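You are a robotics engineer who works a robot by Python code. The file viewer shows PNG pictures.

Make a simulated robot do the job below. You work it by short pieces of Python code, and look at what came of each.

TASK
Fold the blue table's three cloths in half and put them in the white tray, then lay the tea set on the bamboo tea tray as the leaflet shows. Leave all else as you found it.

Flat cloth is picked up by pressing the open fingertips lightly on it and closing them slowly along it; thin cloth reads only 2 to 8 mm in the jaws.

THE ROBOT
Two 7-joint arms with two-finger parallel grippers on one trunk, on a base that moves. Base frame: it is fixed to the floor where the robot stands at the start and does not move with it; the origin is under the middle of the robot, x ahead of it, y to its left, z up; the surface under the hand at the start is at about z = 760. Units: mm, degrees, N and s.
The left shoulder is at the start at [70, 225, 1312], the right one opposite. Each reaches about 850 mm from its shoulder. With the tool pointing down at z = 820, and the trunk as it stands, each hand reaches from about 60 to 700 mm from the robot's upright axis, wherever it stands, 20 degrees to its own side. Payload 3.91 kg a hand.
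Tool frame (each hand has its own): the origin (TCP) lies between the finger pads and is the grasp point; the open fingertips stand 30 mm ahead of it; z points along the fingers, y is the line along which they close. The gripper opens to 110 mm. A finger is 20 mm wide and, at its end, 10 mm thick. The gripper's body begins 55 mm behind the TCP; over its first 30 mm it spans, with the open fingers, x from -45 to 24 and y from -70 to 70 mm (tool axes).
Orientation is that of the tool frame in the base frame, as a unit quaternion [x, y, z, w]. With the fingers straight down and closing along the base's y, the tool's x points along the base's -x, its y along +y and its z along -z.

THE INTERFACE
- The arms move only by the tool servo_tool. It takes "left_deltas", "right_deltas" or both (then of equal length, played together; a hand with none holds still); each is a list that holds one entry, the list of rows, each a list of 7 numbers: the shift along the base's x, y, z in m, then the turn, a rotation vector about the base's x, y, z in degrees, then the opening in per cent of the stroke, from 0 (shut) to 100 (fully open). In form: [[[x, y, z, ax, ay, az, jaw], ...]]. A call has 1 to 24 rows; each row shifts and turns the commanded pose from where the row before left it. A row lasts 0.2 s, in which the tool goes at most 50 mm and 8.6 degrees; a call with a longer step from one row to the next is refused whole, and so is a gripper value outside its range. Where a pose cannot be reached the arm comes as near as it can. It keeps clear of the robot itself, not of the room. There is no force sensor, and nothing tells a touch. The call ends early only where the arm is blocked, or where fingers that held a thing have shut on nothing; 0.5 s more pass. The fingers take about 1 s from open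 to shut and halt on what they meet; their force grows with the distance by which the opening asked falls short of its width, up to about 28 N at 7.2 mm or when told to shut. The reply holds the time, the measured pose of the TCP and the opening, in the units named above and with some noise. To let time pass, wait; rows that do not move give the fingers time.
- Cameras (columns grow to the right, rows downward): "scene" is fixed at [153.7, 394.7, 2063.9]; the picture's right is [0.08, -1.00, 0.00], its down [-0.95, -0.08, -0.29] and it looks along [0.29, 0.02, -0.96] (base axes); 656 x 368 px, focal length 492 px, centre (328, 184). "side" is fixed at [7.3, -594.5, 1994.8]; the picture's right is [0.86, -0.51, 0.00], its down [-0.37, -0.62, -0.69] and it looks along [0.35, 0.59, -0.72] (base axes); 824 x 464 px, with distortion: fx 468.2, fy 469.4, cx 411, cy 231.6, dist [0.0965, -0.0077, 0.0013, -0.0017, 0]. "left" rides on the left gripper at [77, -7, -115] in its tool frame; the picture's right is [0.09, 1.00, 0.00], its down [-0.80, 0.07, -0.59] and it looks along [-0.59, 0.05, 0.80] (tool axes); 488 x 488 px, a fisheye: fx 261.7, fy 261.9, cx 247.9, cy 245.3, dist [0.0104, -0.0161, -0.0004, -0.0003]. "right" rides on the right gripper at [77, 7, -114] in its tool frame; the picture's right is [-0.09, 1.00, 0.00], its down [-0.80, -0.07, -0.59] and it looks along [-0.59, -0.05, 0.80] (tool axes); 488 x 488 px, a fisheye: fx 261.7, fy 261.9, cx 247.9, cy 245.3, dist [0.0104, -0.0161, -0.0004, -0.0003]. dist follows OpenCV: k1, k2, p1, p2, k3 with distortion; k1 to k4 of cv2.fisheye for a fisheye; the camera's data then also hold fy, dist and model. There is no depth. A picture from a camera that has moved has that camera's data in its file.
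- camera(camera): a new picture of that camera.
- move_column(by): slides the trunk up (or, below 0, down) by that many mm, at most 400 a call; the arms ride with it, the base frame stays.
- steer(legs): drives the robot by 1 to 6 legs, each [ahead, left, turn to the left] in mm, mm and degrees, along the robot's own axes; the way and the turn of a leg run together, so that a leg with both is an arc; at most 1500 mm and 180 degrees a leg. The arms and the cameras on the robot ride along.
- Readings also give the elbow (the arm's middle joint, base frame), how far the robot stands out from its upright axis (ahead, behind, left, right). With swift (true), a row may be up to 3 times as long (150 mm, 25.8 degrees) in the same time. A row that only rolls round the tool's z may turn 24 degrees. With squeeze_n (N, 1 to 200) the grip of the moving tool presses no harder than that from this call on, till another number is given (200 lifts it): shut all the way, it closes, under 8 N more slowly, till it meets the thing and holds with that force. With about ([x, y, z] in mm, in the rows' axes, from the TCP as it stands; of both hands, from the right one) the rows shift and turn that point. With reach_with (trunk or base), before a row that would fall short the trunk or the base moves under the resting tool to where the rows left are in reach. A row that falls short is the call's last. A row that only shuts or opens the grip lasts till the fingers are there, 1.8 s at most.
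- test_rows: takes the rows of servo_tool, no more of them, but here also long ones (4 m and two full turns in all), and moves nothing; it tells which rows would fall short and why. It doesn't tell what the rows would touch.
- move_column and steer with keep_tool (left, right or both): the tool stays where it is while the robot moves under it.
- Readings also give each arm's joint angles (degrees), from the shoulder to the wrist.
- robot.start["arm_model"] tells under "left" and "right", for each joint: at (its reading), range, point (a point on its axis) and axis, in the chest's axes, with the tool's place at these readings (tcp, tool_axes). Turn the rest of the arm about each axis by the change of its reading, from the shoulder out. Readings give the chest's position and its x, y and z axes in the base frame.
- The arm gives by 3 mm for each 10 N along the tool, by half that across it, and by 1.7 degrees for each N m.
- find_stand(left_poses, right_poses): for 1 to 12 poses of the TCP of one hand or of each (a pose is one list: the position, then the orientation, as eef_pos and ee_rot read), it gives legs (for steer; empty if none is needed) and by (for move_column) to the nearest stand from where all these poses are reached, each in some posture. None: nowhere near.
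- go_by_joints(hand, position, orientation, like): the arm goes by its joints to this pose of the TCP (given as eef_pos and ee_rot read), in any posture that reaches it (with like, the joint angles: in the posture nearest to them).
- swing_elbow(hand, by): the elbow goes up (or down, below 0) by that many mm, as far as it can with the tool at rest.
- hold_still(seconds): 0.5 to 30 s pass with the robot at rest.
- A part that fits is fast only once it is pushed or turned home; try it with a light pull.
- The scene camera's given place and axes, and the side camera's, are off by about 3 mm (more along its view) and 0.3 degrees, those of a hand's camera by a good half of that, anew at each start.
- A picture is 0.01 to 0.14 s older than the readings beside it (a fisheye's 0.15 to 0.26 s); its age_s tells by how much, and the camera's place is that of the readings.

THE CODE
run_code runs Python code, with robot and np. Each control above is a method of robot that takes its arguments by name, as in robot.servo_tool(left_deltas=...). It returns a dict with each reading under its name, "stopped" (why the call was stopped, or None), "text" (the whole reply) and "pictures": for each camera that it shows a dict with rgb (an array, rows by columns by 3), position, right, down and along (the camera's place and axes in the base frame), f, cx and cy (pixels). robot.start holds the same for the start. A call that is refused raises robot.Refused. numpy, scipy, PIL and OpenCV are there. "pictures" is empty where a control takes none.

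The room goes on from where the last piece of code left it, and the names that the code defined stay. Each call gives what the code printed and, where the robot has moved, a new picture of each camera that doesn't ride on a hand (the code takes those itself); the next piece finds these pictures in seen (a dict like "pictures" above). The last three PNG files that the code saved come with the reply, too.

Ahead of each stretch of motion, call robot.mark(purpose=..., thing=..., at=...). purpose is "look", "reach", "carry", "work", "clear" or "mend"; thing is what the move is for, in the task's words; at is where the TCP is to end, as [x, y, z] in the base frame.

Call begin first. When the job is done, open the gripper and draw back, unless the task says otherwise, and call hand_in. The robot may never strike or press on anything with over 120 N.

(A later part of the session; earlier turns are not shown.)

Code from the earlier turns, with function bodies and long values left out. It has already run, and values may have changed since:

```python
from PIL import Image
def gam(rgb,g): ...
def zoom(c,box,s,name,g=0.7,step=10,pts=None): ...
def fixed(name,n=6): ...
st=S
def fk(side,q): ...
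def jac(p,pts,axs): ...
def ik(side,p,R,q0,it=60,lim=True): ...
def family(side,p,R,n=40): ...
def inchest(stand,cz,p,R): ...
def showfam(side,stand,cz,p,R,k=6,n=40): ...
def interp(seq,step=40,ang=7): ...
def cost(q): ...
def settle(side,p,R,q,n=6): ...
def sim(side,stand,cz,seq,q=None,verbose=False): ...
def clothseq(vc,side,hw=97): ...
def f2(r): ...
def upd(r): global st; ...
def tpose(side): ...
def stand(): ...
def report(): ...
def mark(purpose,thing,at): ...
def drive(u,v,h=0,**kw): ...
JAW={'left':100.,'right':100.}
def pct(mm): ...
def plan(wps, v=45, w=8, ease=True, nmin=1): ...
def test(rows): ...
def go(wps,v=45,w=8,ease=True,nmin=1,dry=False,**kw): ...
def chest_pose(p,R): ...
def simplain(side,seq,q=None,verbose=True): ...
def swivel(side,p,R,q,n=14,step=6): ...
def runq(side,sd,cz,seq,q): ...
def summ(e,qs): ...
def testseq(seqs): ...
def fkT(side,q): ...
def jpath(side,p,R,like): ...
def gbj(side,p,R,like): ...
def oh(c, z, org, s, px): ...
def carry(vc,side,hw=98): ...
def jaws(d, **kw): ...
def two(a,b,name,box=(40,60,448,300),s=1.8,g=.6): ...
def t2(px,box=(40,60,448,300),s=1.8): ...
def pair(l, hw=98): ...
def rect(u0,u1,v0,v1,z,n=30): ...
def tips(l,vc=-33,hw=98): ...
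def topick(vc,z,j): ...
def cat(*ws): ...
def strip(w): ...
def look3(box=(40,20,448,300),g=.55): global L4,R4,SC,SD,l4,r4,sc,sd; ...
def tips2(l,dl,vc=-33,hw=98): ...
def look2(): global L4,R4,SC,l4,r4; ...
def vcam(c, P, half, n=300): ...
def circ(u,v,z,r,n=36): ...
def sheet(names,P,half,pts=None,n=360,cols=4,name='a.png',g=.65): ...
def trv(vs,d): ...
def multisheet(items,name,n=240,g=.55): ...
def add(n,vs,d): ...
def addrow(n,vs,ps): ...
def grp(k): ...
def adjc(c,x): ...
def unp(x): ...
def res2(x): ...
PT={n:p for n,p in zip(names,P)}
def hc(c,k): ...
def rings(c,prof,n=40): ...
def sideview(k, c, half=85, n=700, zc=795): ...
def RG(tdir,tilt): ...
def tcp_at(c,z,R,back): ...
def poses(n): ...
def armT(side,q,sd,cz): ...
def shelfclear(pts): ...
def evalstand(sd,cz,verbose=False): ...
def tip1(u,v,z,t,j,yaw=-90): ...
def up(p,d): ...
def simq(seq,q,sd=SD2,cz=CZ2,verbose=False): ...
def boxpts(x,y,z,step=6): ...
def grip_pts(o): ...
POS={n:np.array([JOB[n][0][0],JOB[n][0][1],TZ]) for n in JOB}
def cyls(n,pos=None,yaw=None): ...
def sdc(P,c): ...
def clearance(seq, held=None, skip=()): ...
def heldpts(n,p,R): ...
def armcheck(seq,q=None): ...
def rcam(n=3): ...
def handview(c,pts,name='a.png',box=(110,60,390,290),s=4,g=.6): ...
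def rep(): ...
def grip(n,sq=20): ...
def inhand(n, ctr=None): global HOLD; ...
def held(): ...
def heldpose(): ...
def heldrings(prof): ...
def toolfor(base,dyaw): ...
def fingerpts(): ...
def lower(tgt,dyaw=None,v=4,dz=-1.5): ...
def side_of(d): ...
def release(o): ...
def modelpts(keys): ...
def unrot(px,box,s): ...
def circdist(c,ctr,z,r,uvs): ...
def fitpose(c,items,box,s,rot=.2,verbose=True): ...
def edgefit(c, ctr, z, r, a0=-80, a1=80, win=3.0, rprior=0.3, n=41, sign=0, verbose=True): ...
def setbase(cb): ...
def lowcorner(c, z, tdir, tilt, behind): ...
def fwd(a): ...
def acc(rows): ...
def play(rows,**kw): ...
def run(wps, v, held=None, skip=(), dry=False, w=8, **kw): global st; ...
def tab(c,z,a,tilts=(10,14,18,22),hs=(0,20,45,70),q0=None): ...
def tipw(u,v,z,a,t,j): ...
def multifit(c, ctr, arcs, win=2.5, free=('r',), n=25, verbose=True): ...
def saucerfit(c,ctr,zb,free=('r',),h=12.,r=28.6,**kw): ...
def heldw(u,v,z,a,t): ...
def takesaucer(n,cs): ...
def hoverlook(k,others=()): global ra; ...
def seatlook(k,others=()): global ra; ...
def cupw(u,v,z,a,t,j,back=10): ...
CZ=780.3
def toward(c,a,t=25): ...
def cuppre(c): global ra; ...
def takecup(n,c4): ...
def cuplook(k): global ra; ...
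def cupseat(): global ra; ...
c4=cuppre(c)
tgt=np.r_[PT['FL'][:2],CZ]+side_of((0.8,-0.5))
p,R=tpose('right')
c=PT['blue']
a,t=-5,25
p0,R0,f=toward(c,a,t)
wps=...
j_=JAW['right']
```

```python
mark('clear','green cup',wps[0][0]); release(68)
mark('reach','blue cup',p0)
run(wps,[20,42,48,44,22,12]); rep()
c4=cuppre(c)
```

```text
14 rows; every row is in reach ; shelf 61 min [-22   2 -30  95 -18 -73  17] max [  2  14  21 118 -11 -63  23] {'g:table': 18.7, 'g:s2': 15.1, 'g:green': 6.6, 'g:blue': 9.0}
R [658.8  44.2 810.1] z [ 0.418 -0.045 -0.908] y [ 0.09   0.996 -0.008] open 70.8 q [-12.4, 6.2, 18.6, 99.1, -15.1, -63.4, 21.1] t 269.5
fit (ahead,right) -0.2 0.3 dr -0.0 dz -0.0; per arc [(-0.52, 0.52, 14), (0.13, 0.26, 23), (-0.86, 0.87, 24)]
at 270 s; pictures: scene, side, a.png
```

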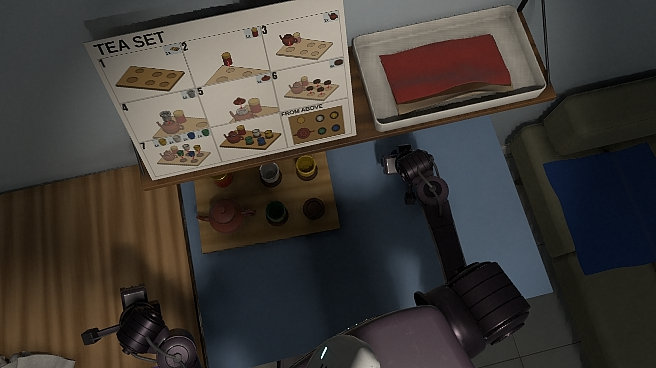

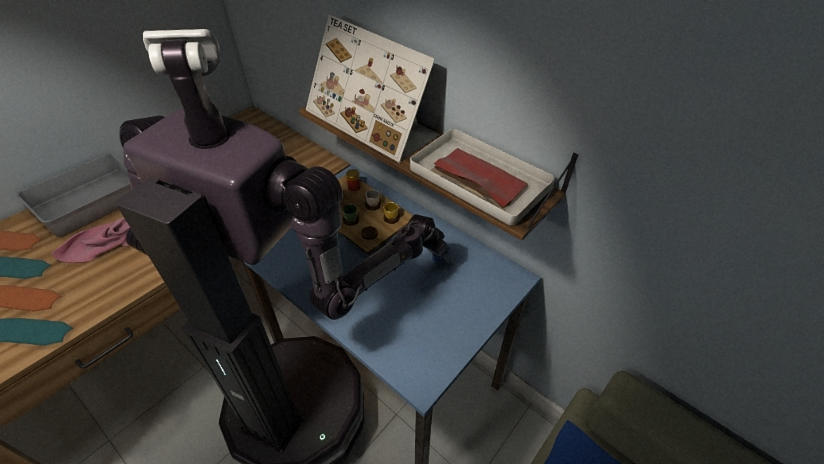

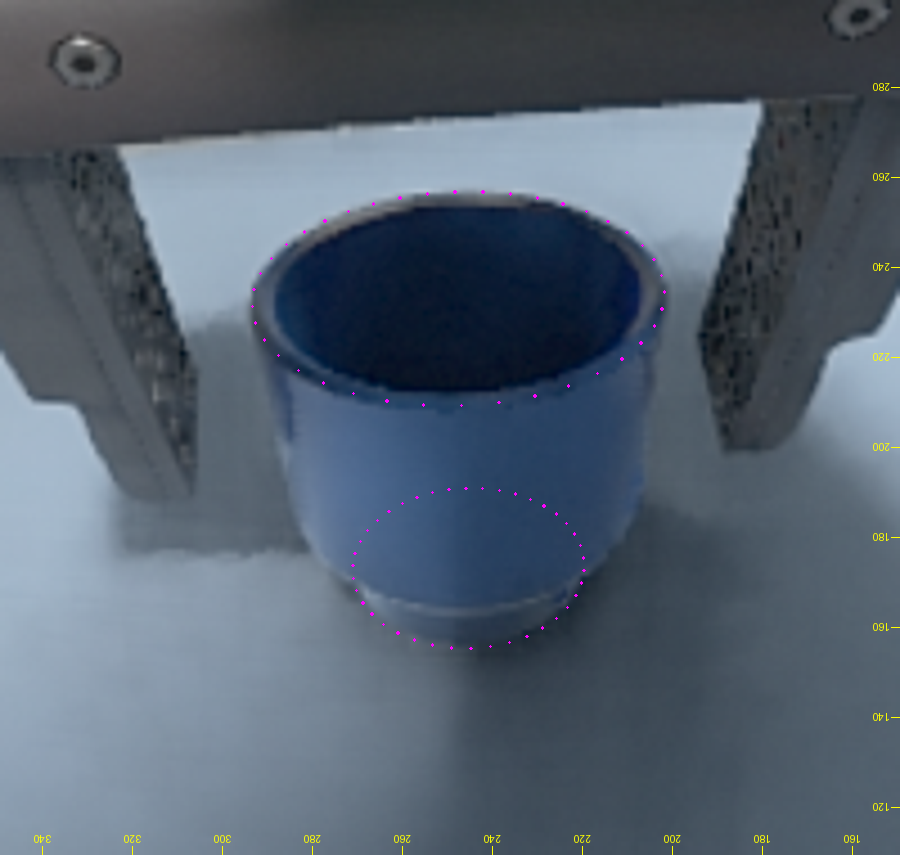

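```python
if takecup('blue',c4):
    p,R=tpose('right'); tgt=np.r_[PT['FR'][:2],CZ]
    wps=[(up(p,20),R,0),heldw(648,95,802,2,25),heldw(600,250,804,23,25),heldw(tgt[0]+.2,tgt[1]-1.2,790,28,25)]
    mark('carry','blue cup',heldw(tgt[0],tgt[1],CZ,28,25)[0])
    if run(wps,[20,38,46,20],held=held()):
        rep(); cb,cs=cuplook('FR')
```

```text
R [658.6  43.9 810.7] z [ 0.418 -0.042 -0.908] y [ 0.091  0.996 -0.004] open 50.4 q [-12.3, 5.9, 18.9, 99.2, -15.4, -63.6, 21.1] t 271.3
in hand [13.8  0.1 49.5]
fit (ahead,right) 0.2 -0.4 dr -0.0 dz -0.0; per arc [(-0.13, 0.32, 16), (0.16, 0.19, 25), (-0.19, 0.19, 21)]
10 rows; every row is in reach ; shelf 48 min [-17   3 -20  99 -19 -70  20] max [-11  13  20 113  -8 -64  21] {'g:table': 19.1, 'h:table': 0.0, 'h:s1': 7.3, 'h:tray': 16.9}
R [581.4 293.6 840.8] z [ 0.372  0.191 -0.908] y [-0.465  0.885 -0.005] open 50.4 q [-11.0, 13.3, -20.4, 108.5, -7.5, -68.9, 20.4] t 273.6
base [588.6 297.7 790.1]
cup fit (ahead,right) 0.4 -0.0 dr 0.0 dz 0.0; per arc [(0.05, 0.12, 25)]
FR fit (ahead,right) -0.2 -2.5 dr 0.0 dz 0.0; per arc [(0.02, 0.12, 43)]
saucer fit (ahead,right) -0.7 -2.5 dr 0.0 dz 0.0; per arc [(0.15, 0.43, 17), (-0.19, 0.25, 20)]
at 274 s; pictures: scene, side, a.png
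```

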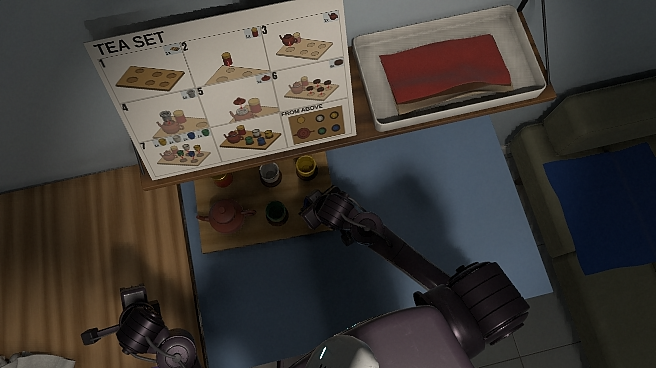

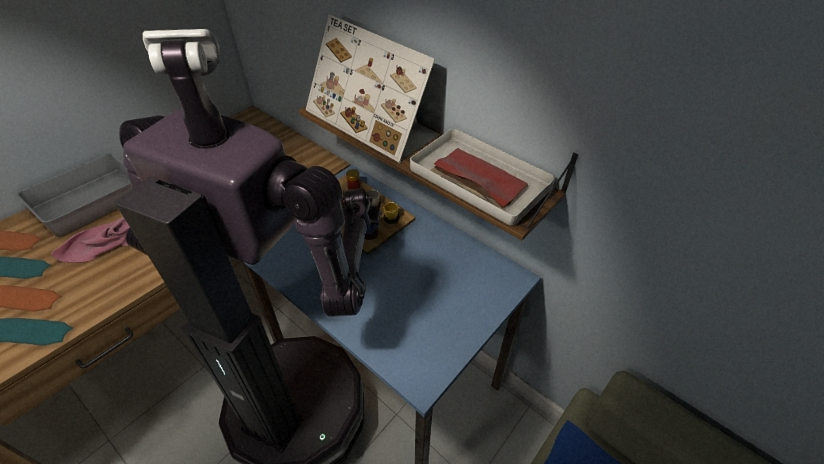

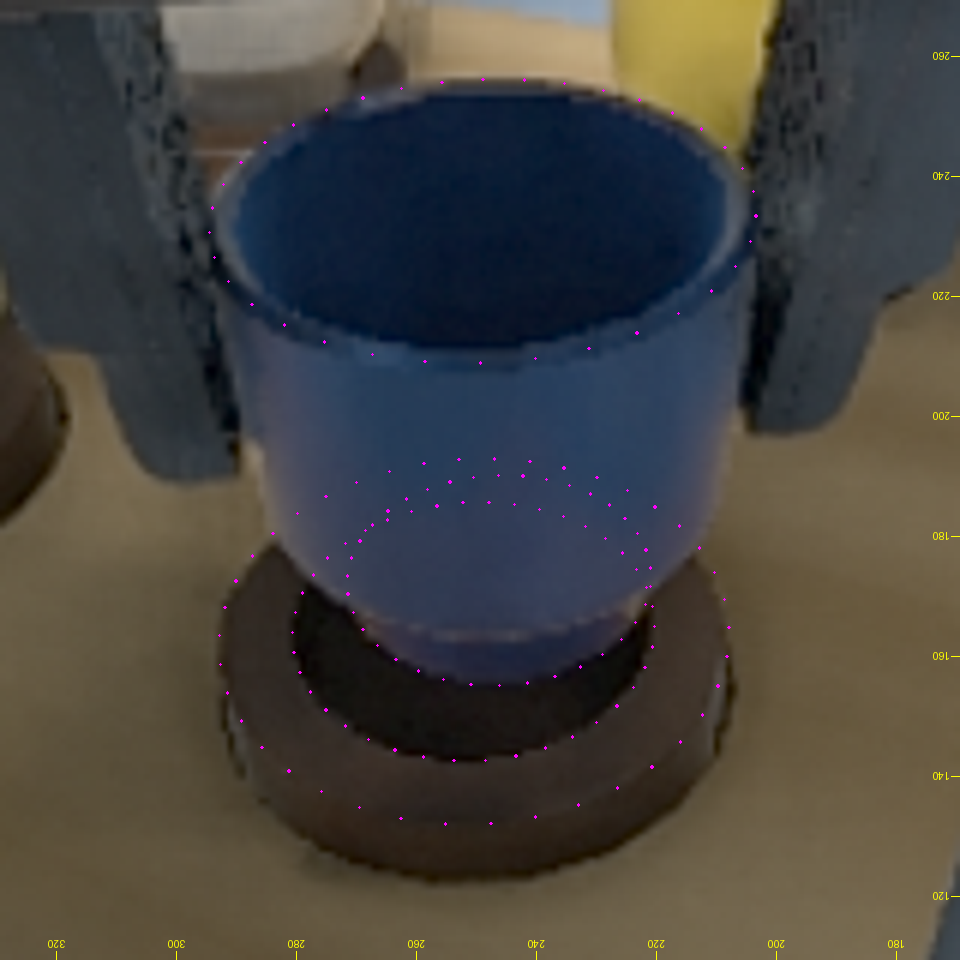

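```python
tgt=np.r_[PT['FR'][:2],CZ]+side_of((-0.8,-1.3))
lower(tgt,dz=4.2)
cb,cs=cuplook('FR')
d=cs-cb; print('saucer - cup (ahead,right)',round(d@side_of((1,0))[:2],1),round(d@side_of((0,1))[:2],1))
```

```text
R [580.5 295.6 835.2] z [ 0.374  0.19  -0.908] y [-0.463  0.886 -0.005] open 50.4 q [-10.8, 13.7, -21.3, 107.6, -6.8, -68.0, 20.6] t 274.6
base [587.9 299.7 784.5] aim [587.7 299.5 780.3] dz 4.2 up [-0.     0.001  1.   ]
base [587.9 299.7 784.5]
cup fit (ahead,right) 0.2 -0.1 dr 0.0 dz 0.0; per arc [(0.04, 0.11, 25)]
FR fit (ahead,right) -0.2 -0.1 dr 0.0 dz 0.0; per arc [(0.04, 0.19, 45)]
saucer fit (ahead,right) -0.5 -0.5 dr 0.0 dz 0.0; per arc [(0.2, 0.55, 24), (-0.06, 0.1, 23)]
saucer - cup (ahead,right) -0.2 1.0
at 275 s; pictures: scene, side, a.png
```

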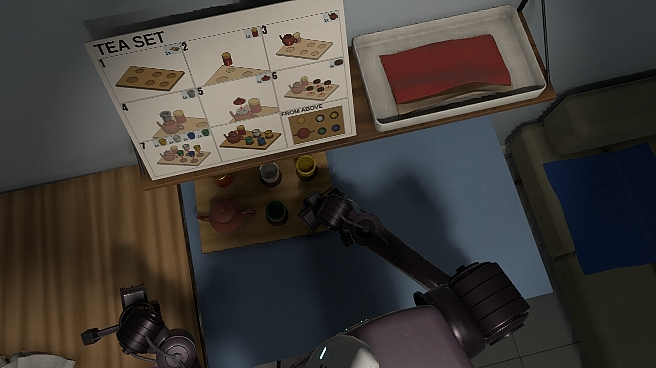

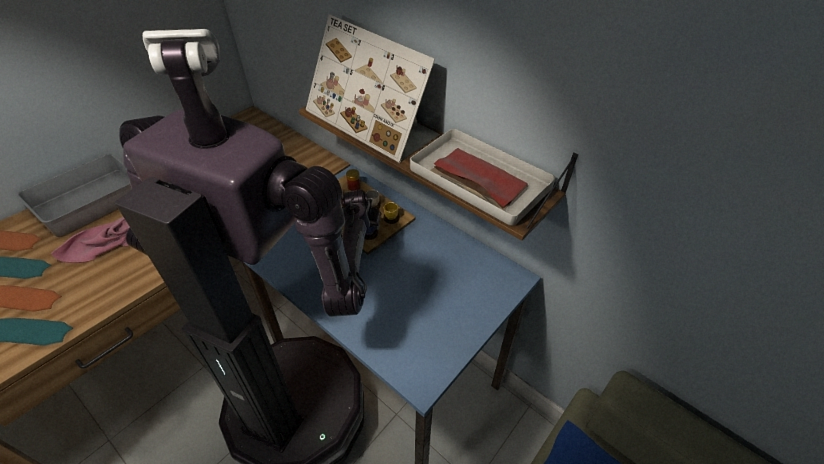

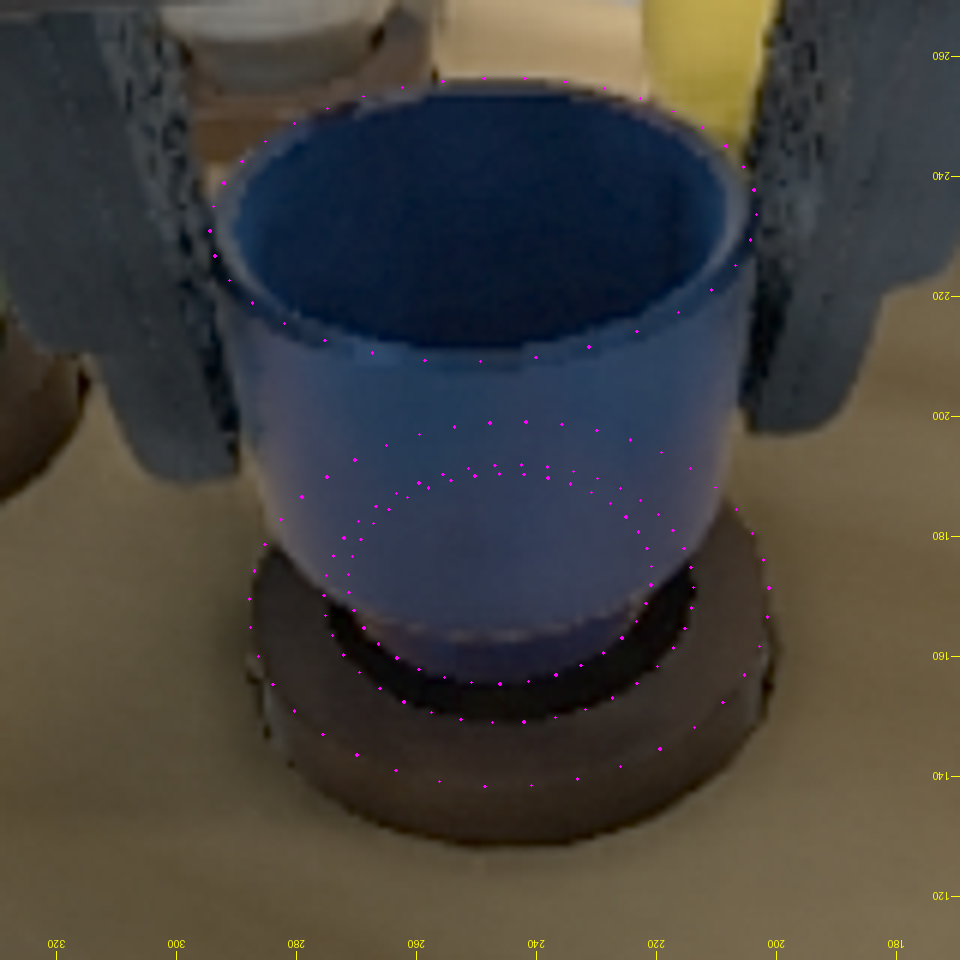

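```python
b=heldpose()[0]; tgt=np.r_[b[:2],CZ]+side_of((-0.1,0.5))
p1,R1=toolfor(up(tgt,-1.6),np.degrees(np.arctan2(heldpose()[1][1,0],heldpose()[1][0,0])))
run([(p1,R1,0)],4); rep(); print(heldpose()[0].round(1)); cupseat()
POS['blue']=heldpose()[0].copy()
```

```text
3 rows; every row is in reach ; shelf 95 min [-10  13 -22 106  -7 -68  20] max [-10  14 -21 107  -6 -67  21] {'g:s1': 15.3}
R [580.4 295.2 831.3] z [ 0.374  0.192 -0.907] y [-0.464  0.886 -0.003] open 50.4 q [-10.8, 13.7, -21.3, 106.9, -6.8, -67.3, 20.6] t 275.3
[587.8 299.4 780.6]
cup fit (ahead,right) 0.9 0.2 dr 0.0 dz 0.0; per arc [(-0.1, 0.3, 21)]
saucer fit (ahead,right) 1.3 1.1 dr 0.0 dz 0.0; per arc [(1.03, 1.03, 21), (-0.14, 0.18, 25)]
at 275 s; pictures: scene, side, a.png
```

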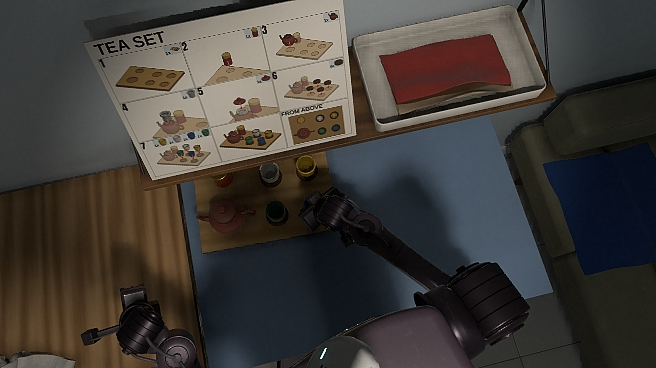

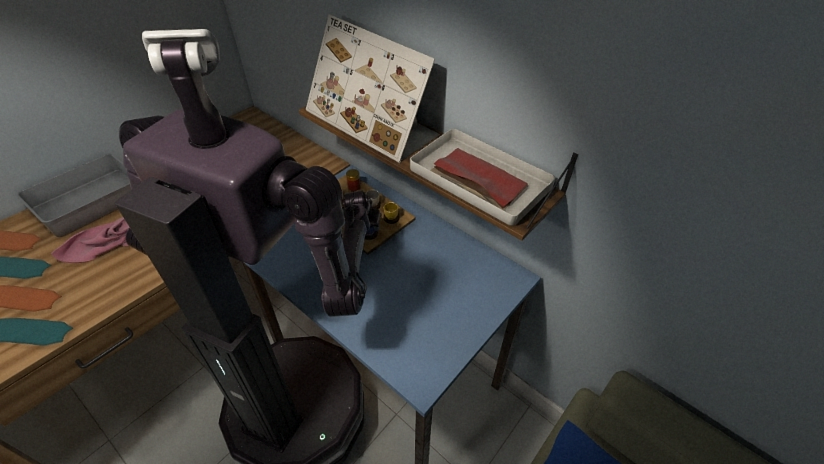

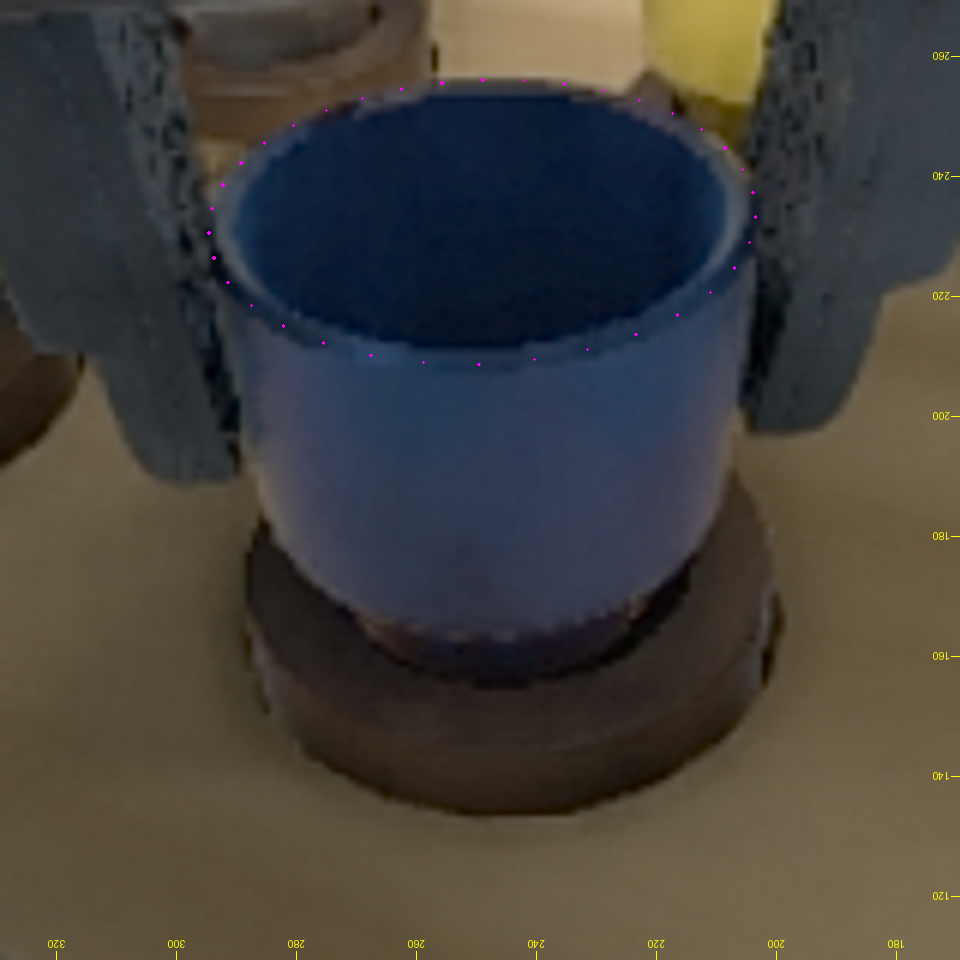

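```python
p,R=tpose('right')
wps=[(up(p,22)-fwd(28)*24,R,70),(np.array([535,235,885.]),RG(18,25),78),(np.array([520,120,905.]),RG(-5,25),90)]
j_=JAW['right']; JAW['right']=pct(68); run(wps,[20,40,40],dry=True); JAW['right']=j_
```

```text
8 rows; every row is in reach ; shelf 98 min [-39  14 -22 106  -6 -74  21] max [-10  23  -2 134   6 -67  30] {'g:s1': 18.0, 'g:blue': 7.4}
at 275 s; pictures: scene, side
```

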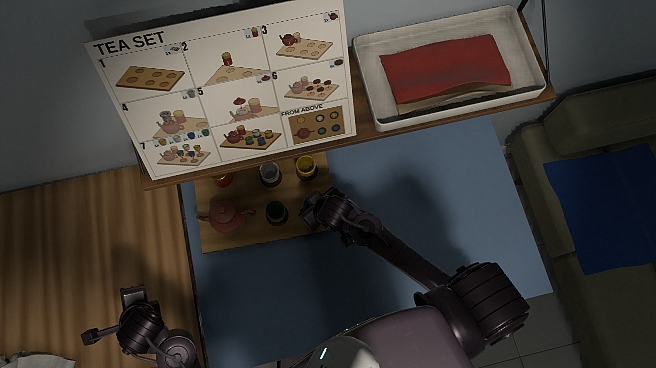

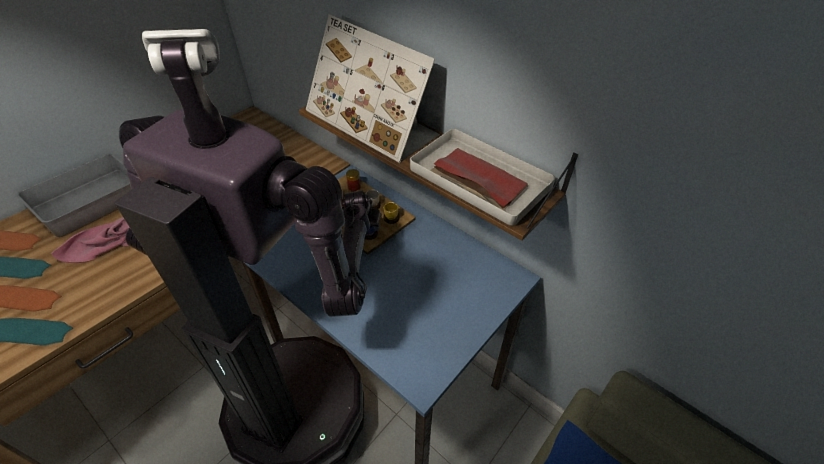

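```python
wps=[(up(p,22)-fwd(28)*24,R,70),(np.array([545,235,885.]),RG(19,25),80),(np.array([540,120,905.]),RG(2,25),100)]
mark('clear','blue cup',wps[-1][0]); release(68)
run(wps,[20,40,40]); rep()
ra=rcam(4)
zoom(ra,(0,0,488,488),2.2,'a.png',g=.6,step=0); Image.open('a.png').rotate(180).save('a.png')
sc=fixed('scene',8); sd=fixed('side',8)
zoom(sc,(170,90,370,270),5.5,'b.png',g=.6,step=0)
zoom(sc,(340,0,560,140),5,'c.png',g=.7,step=0)
```

```text
8 rows; every row is in reach ; shelf 98 min [-35   4 -22 106  -8 -74  20] max [-10  17   7 132  -4 -68  24] {'g:s1': 16.5, 'g:blue': 6.9}
R [540.2 120.7 905.7] z [ 0.42   0.012 -0.908] y [-0.033  0.999 -0.002] open 100.3 q [-34.7, 3.2, 7.6, 132.4, -7.8, -73.5, 19.1] t 278.4
at 278 s; pictures: scene, side, a.png, b.png, c.png
```

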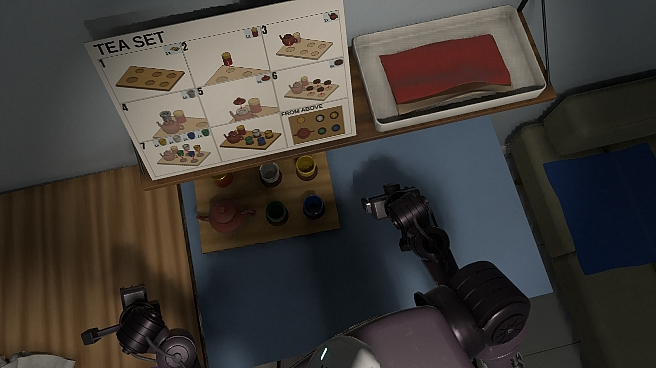

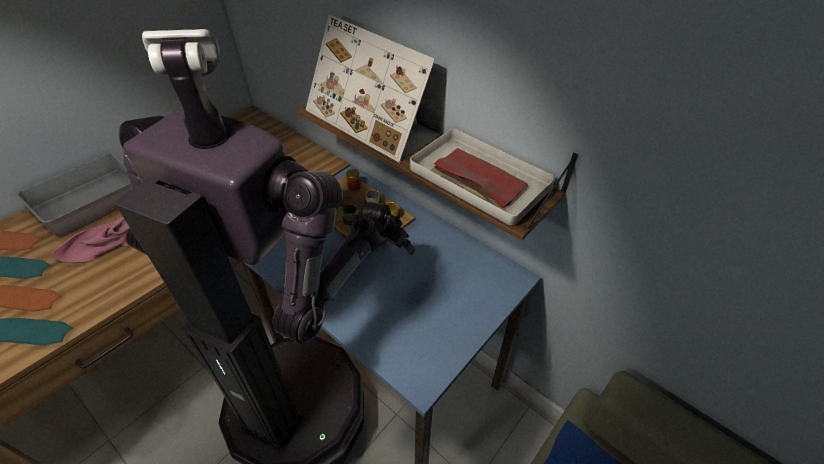

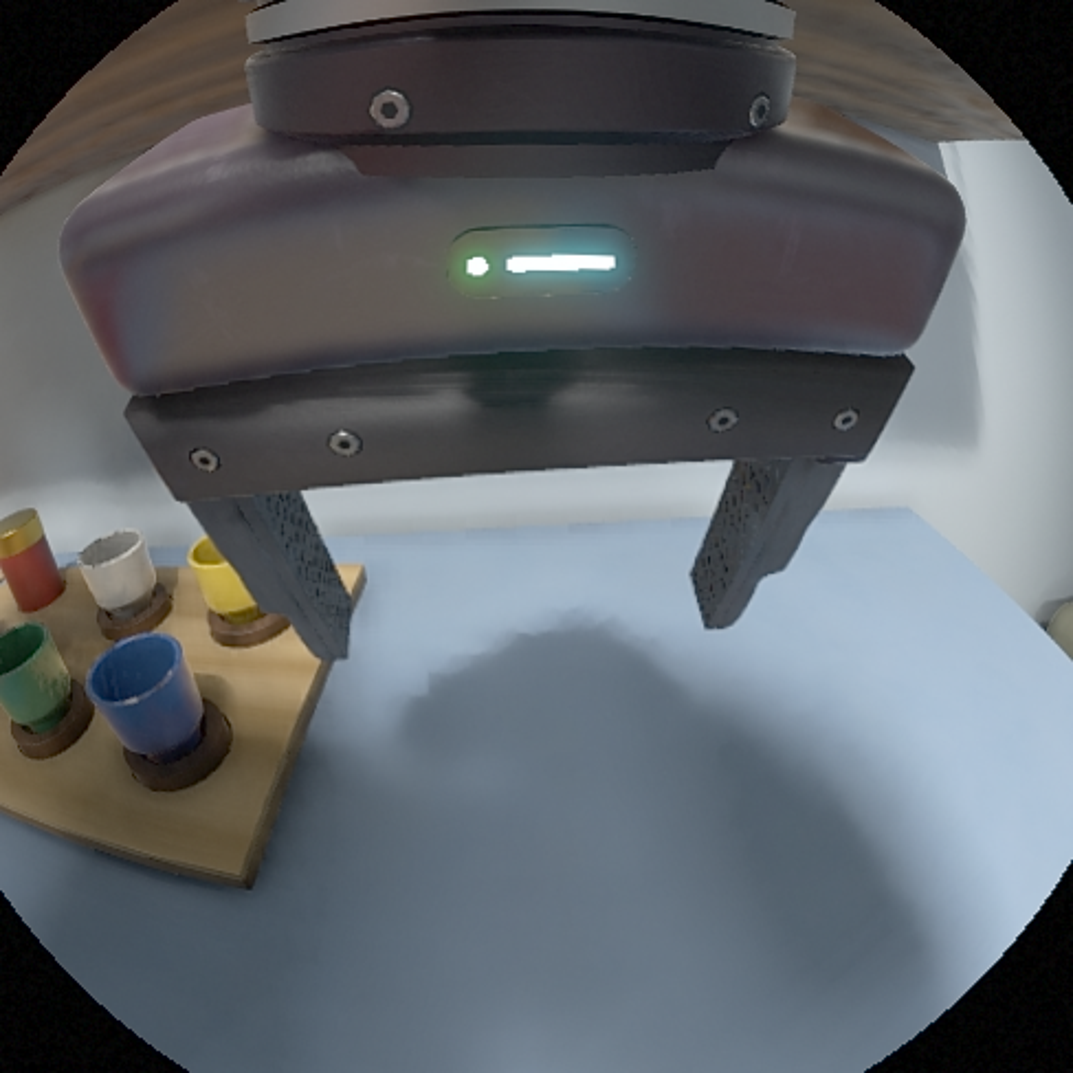

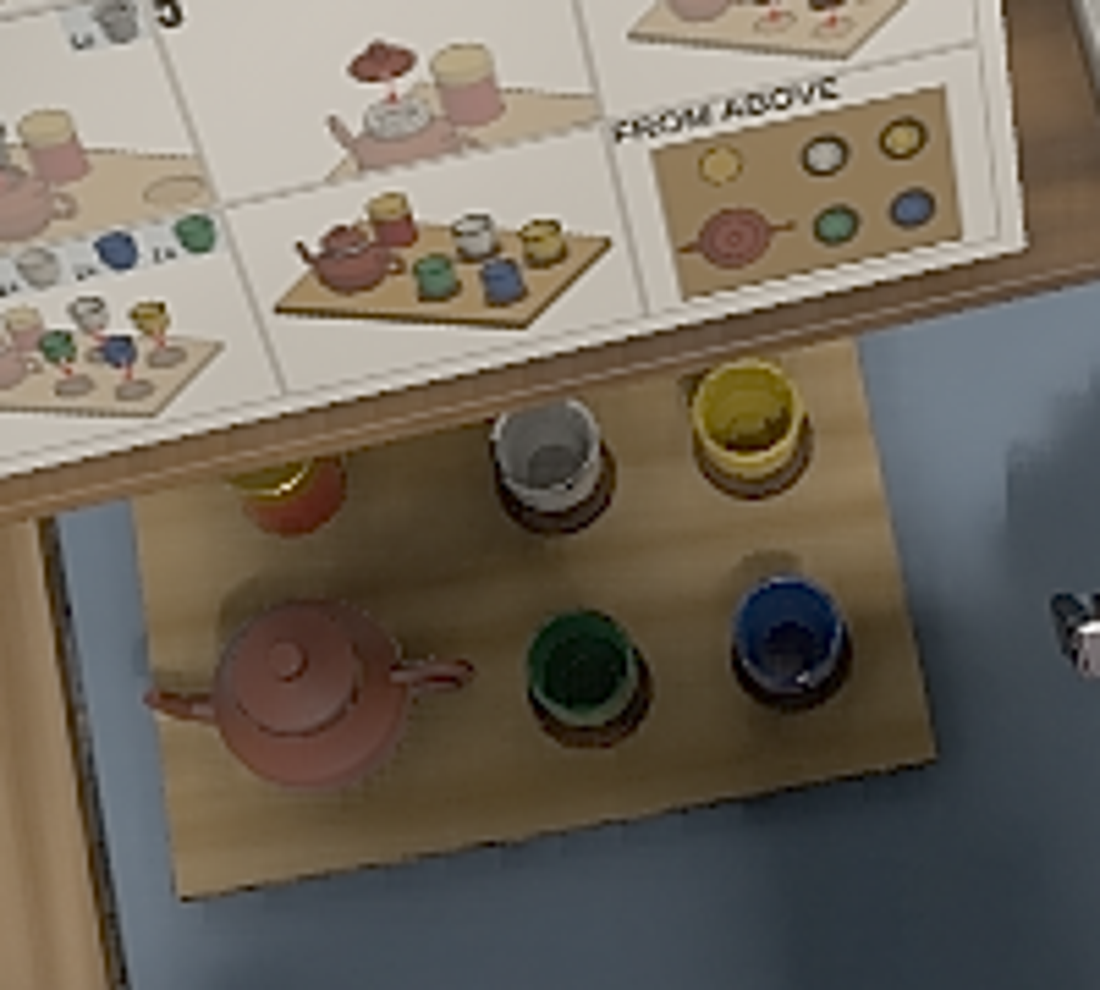

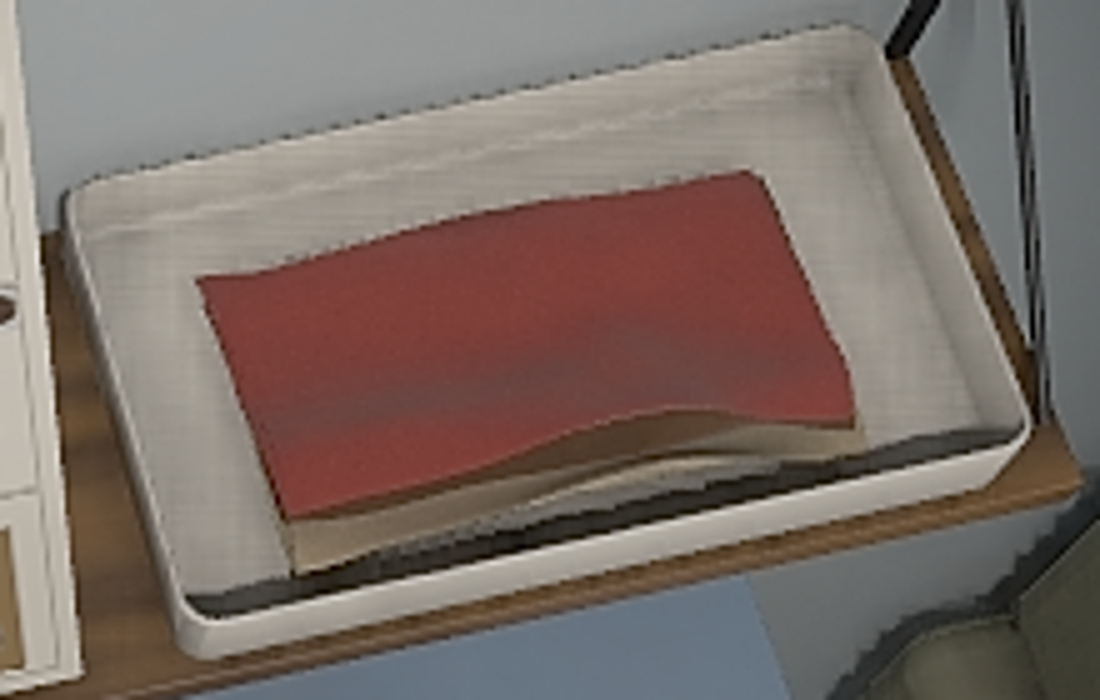

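```python
s0=robot.start['pictures']
A=np.vstack([gam(s0['side']['rgb'],.7),gam(sd['rgb'],.7)]); Image.fromarray(A).resize((1153,1299),Image.BICUBIC).save('a.png')
A=np.vstack([gam(s0['scene']['rgb'],.7),gam(sc['rgb'],.7)]); Image.fromarray(A).resize((1115,1251),Image.BICUBIC).save('b.png')
pts=np.vstack([rings(PT[k],[(25.5,828.2),(29,782.6)],24) for k in ('BL','BR','FL','FR')])
handview(ra,pts,'c.png',box=(340,100,488,270),s=6.5)
print(report() if False else (st['left_opening'],st['right_opening']))
```

```text
(29.4, 100.3)
at 278 s; pictures: a.png, b.png, c.png
```

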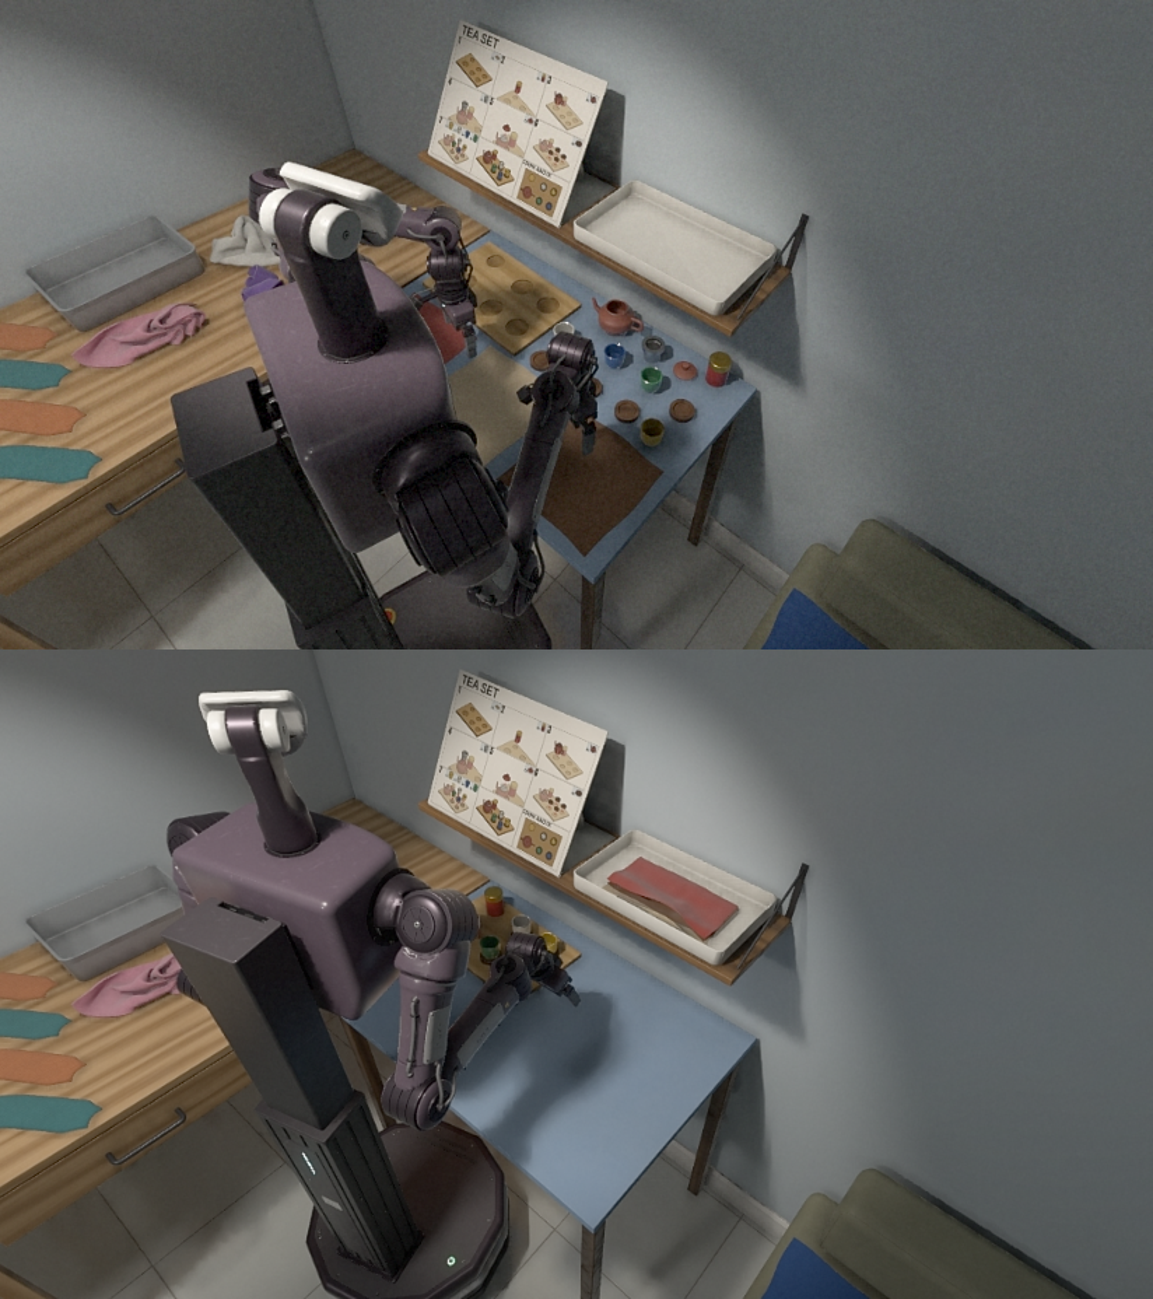

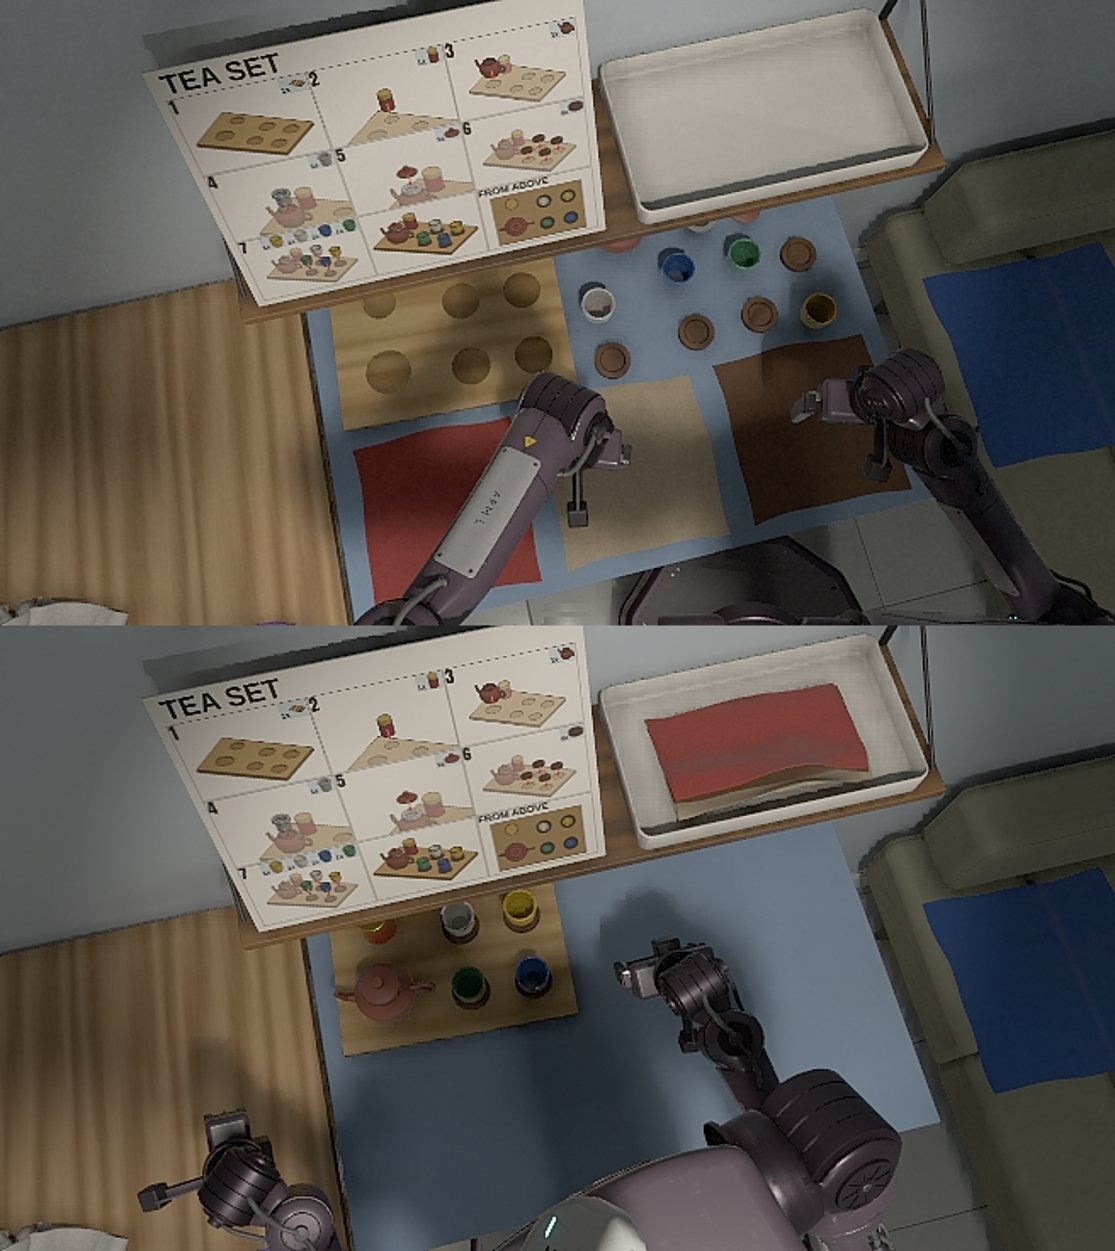

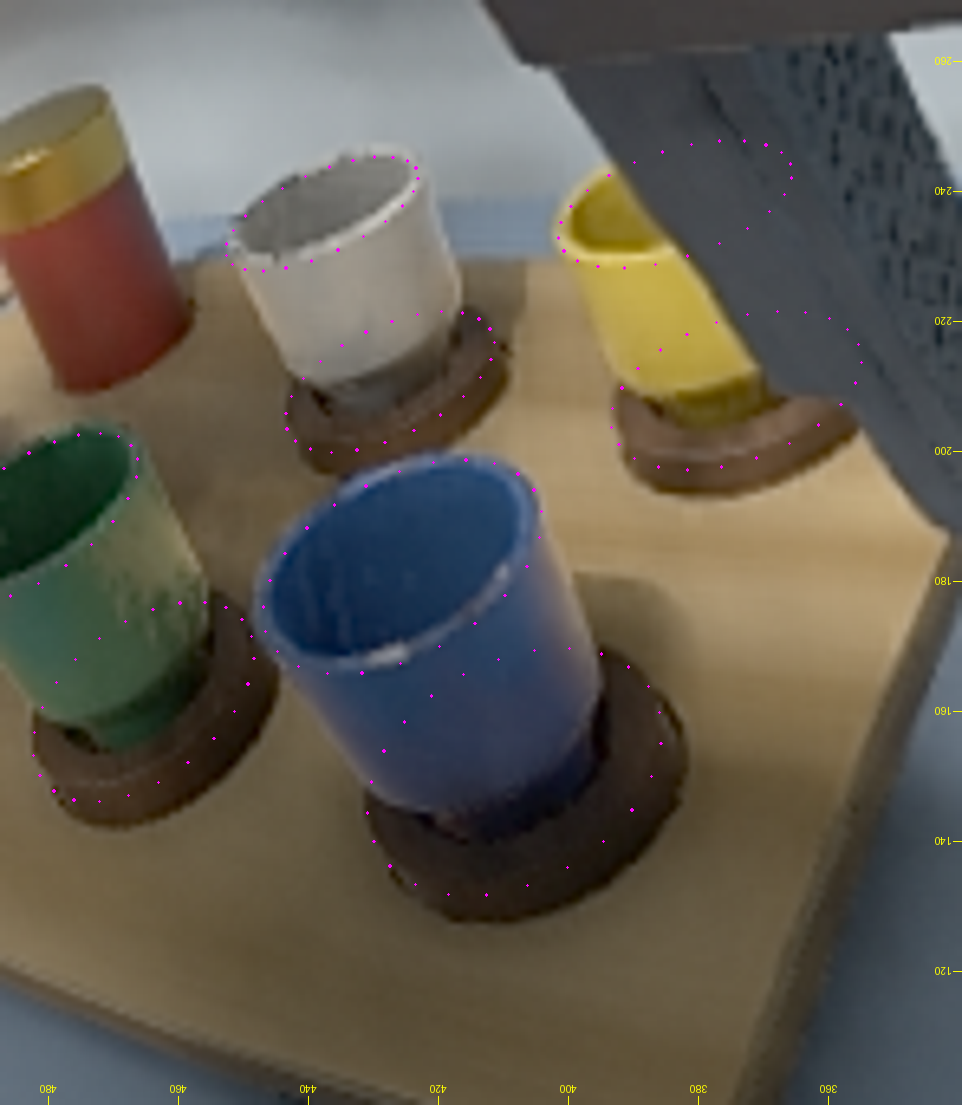

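Request:
hand_in()

```text
Handed in.
```

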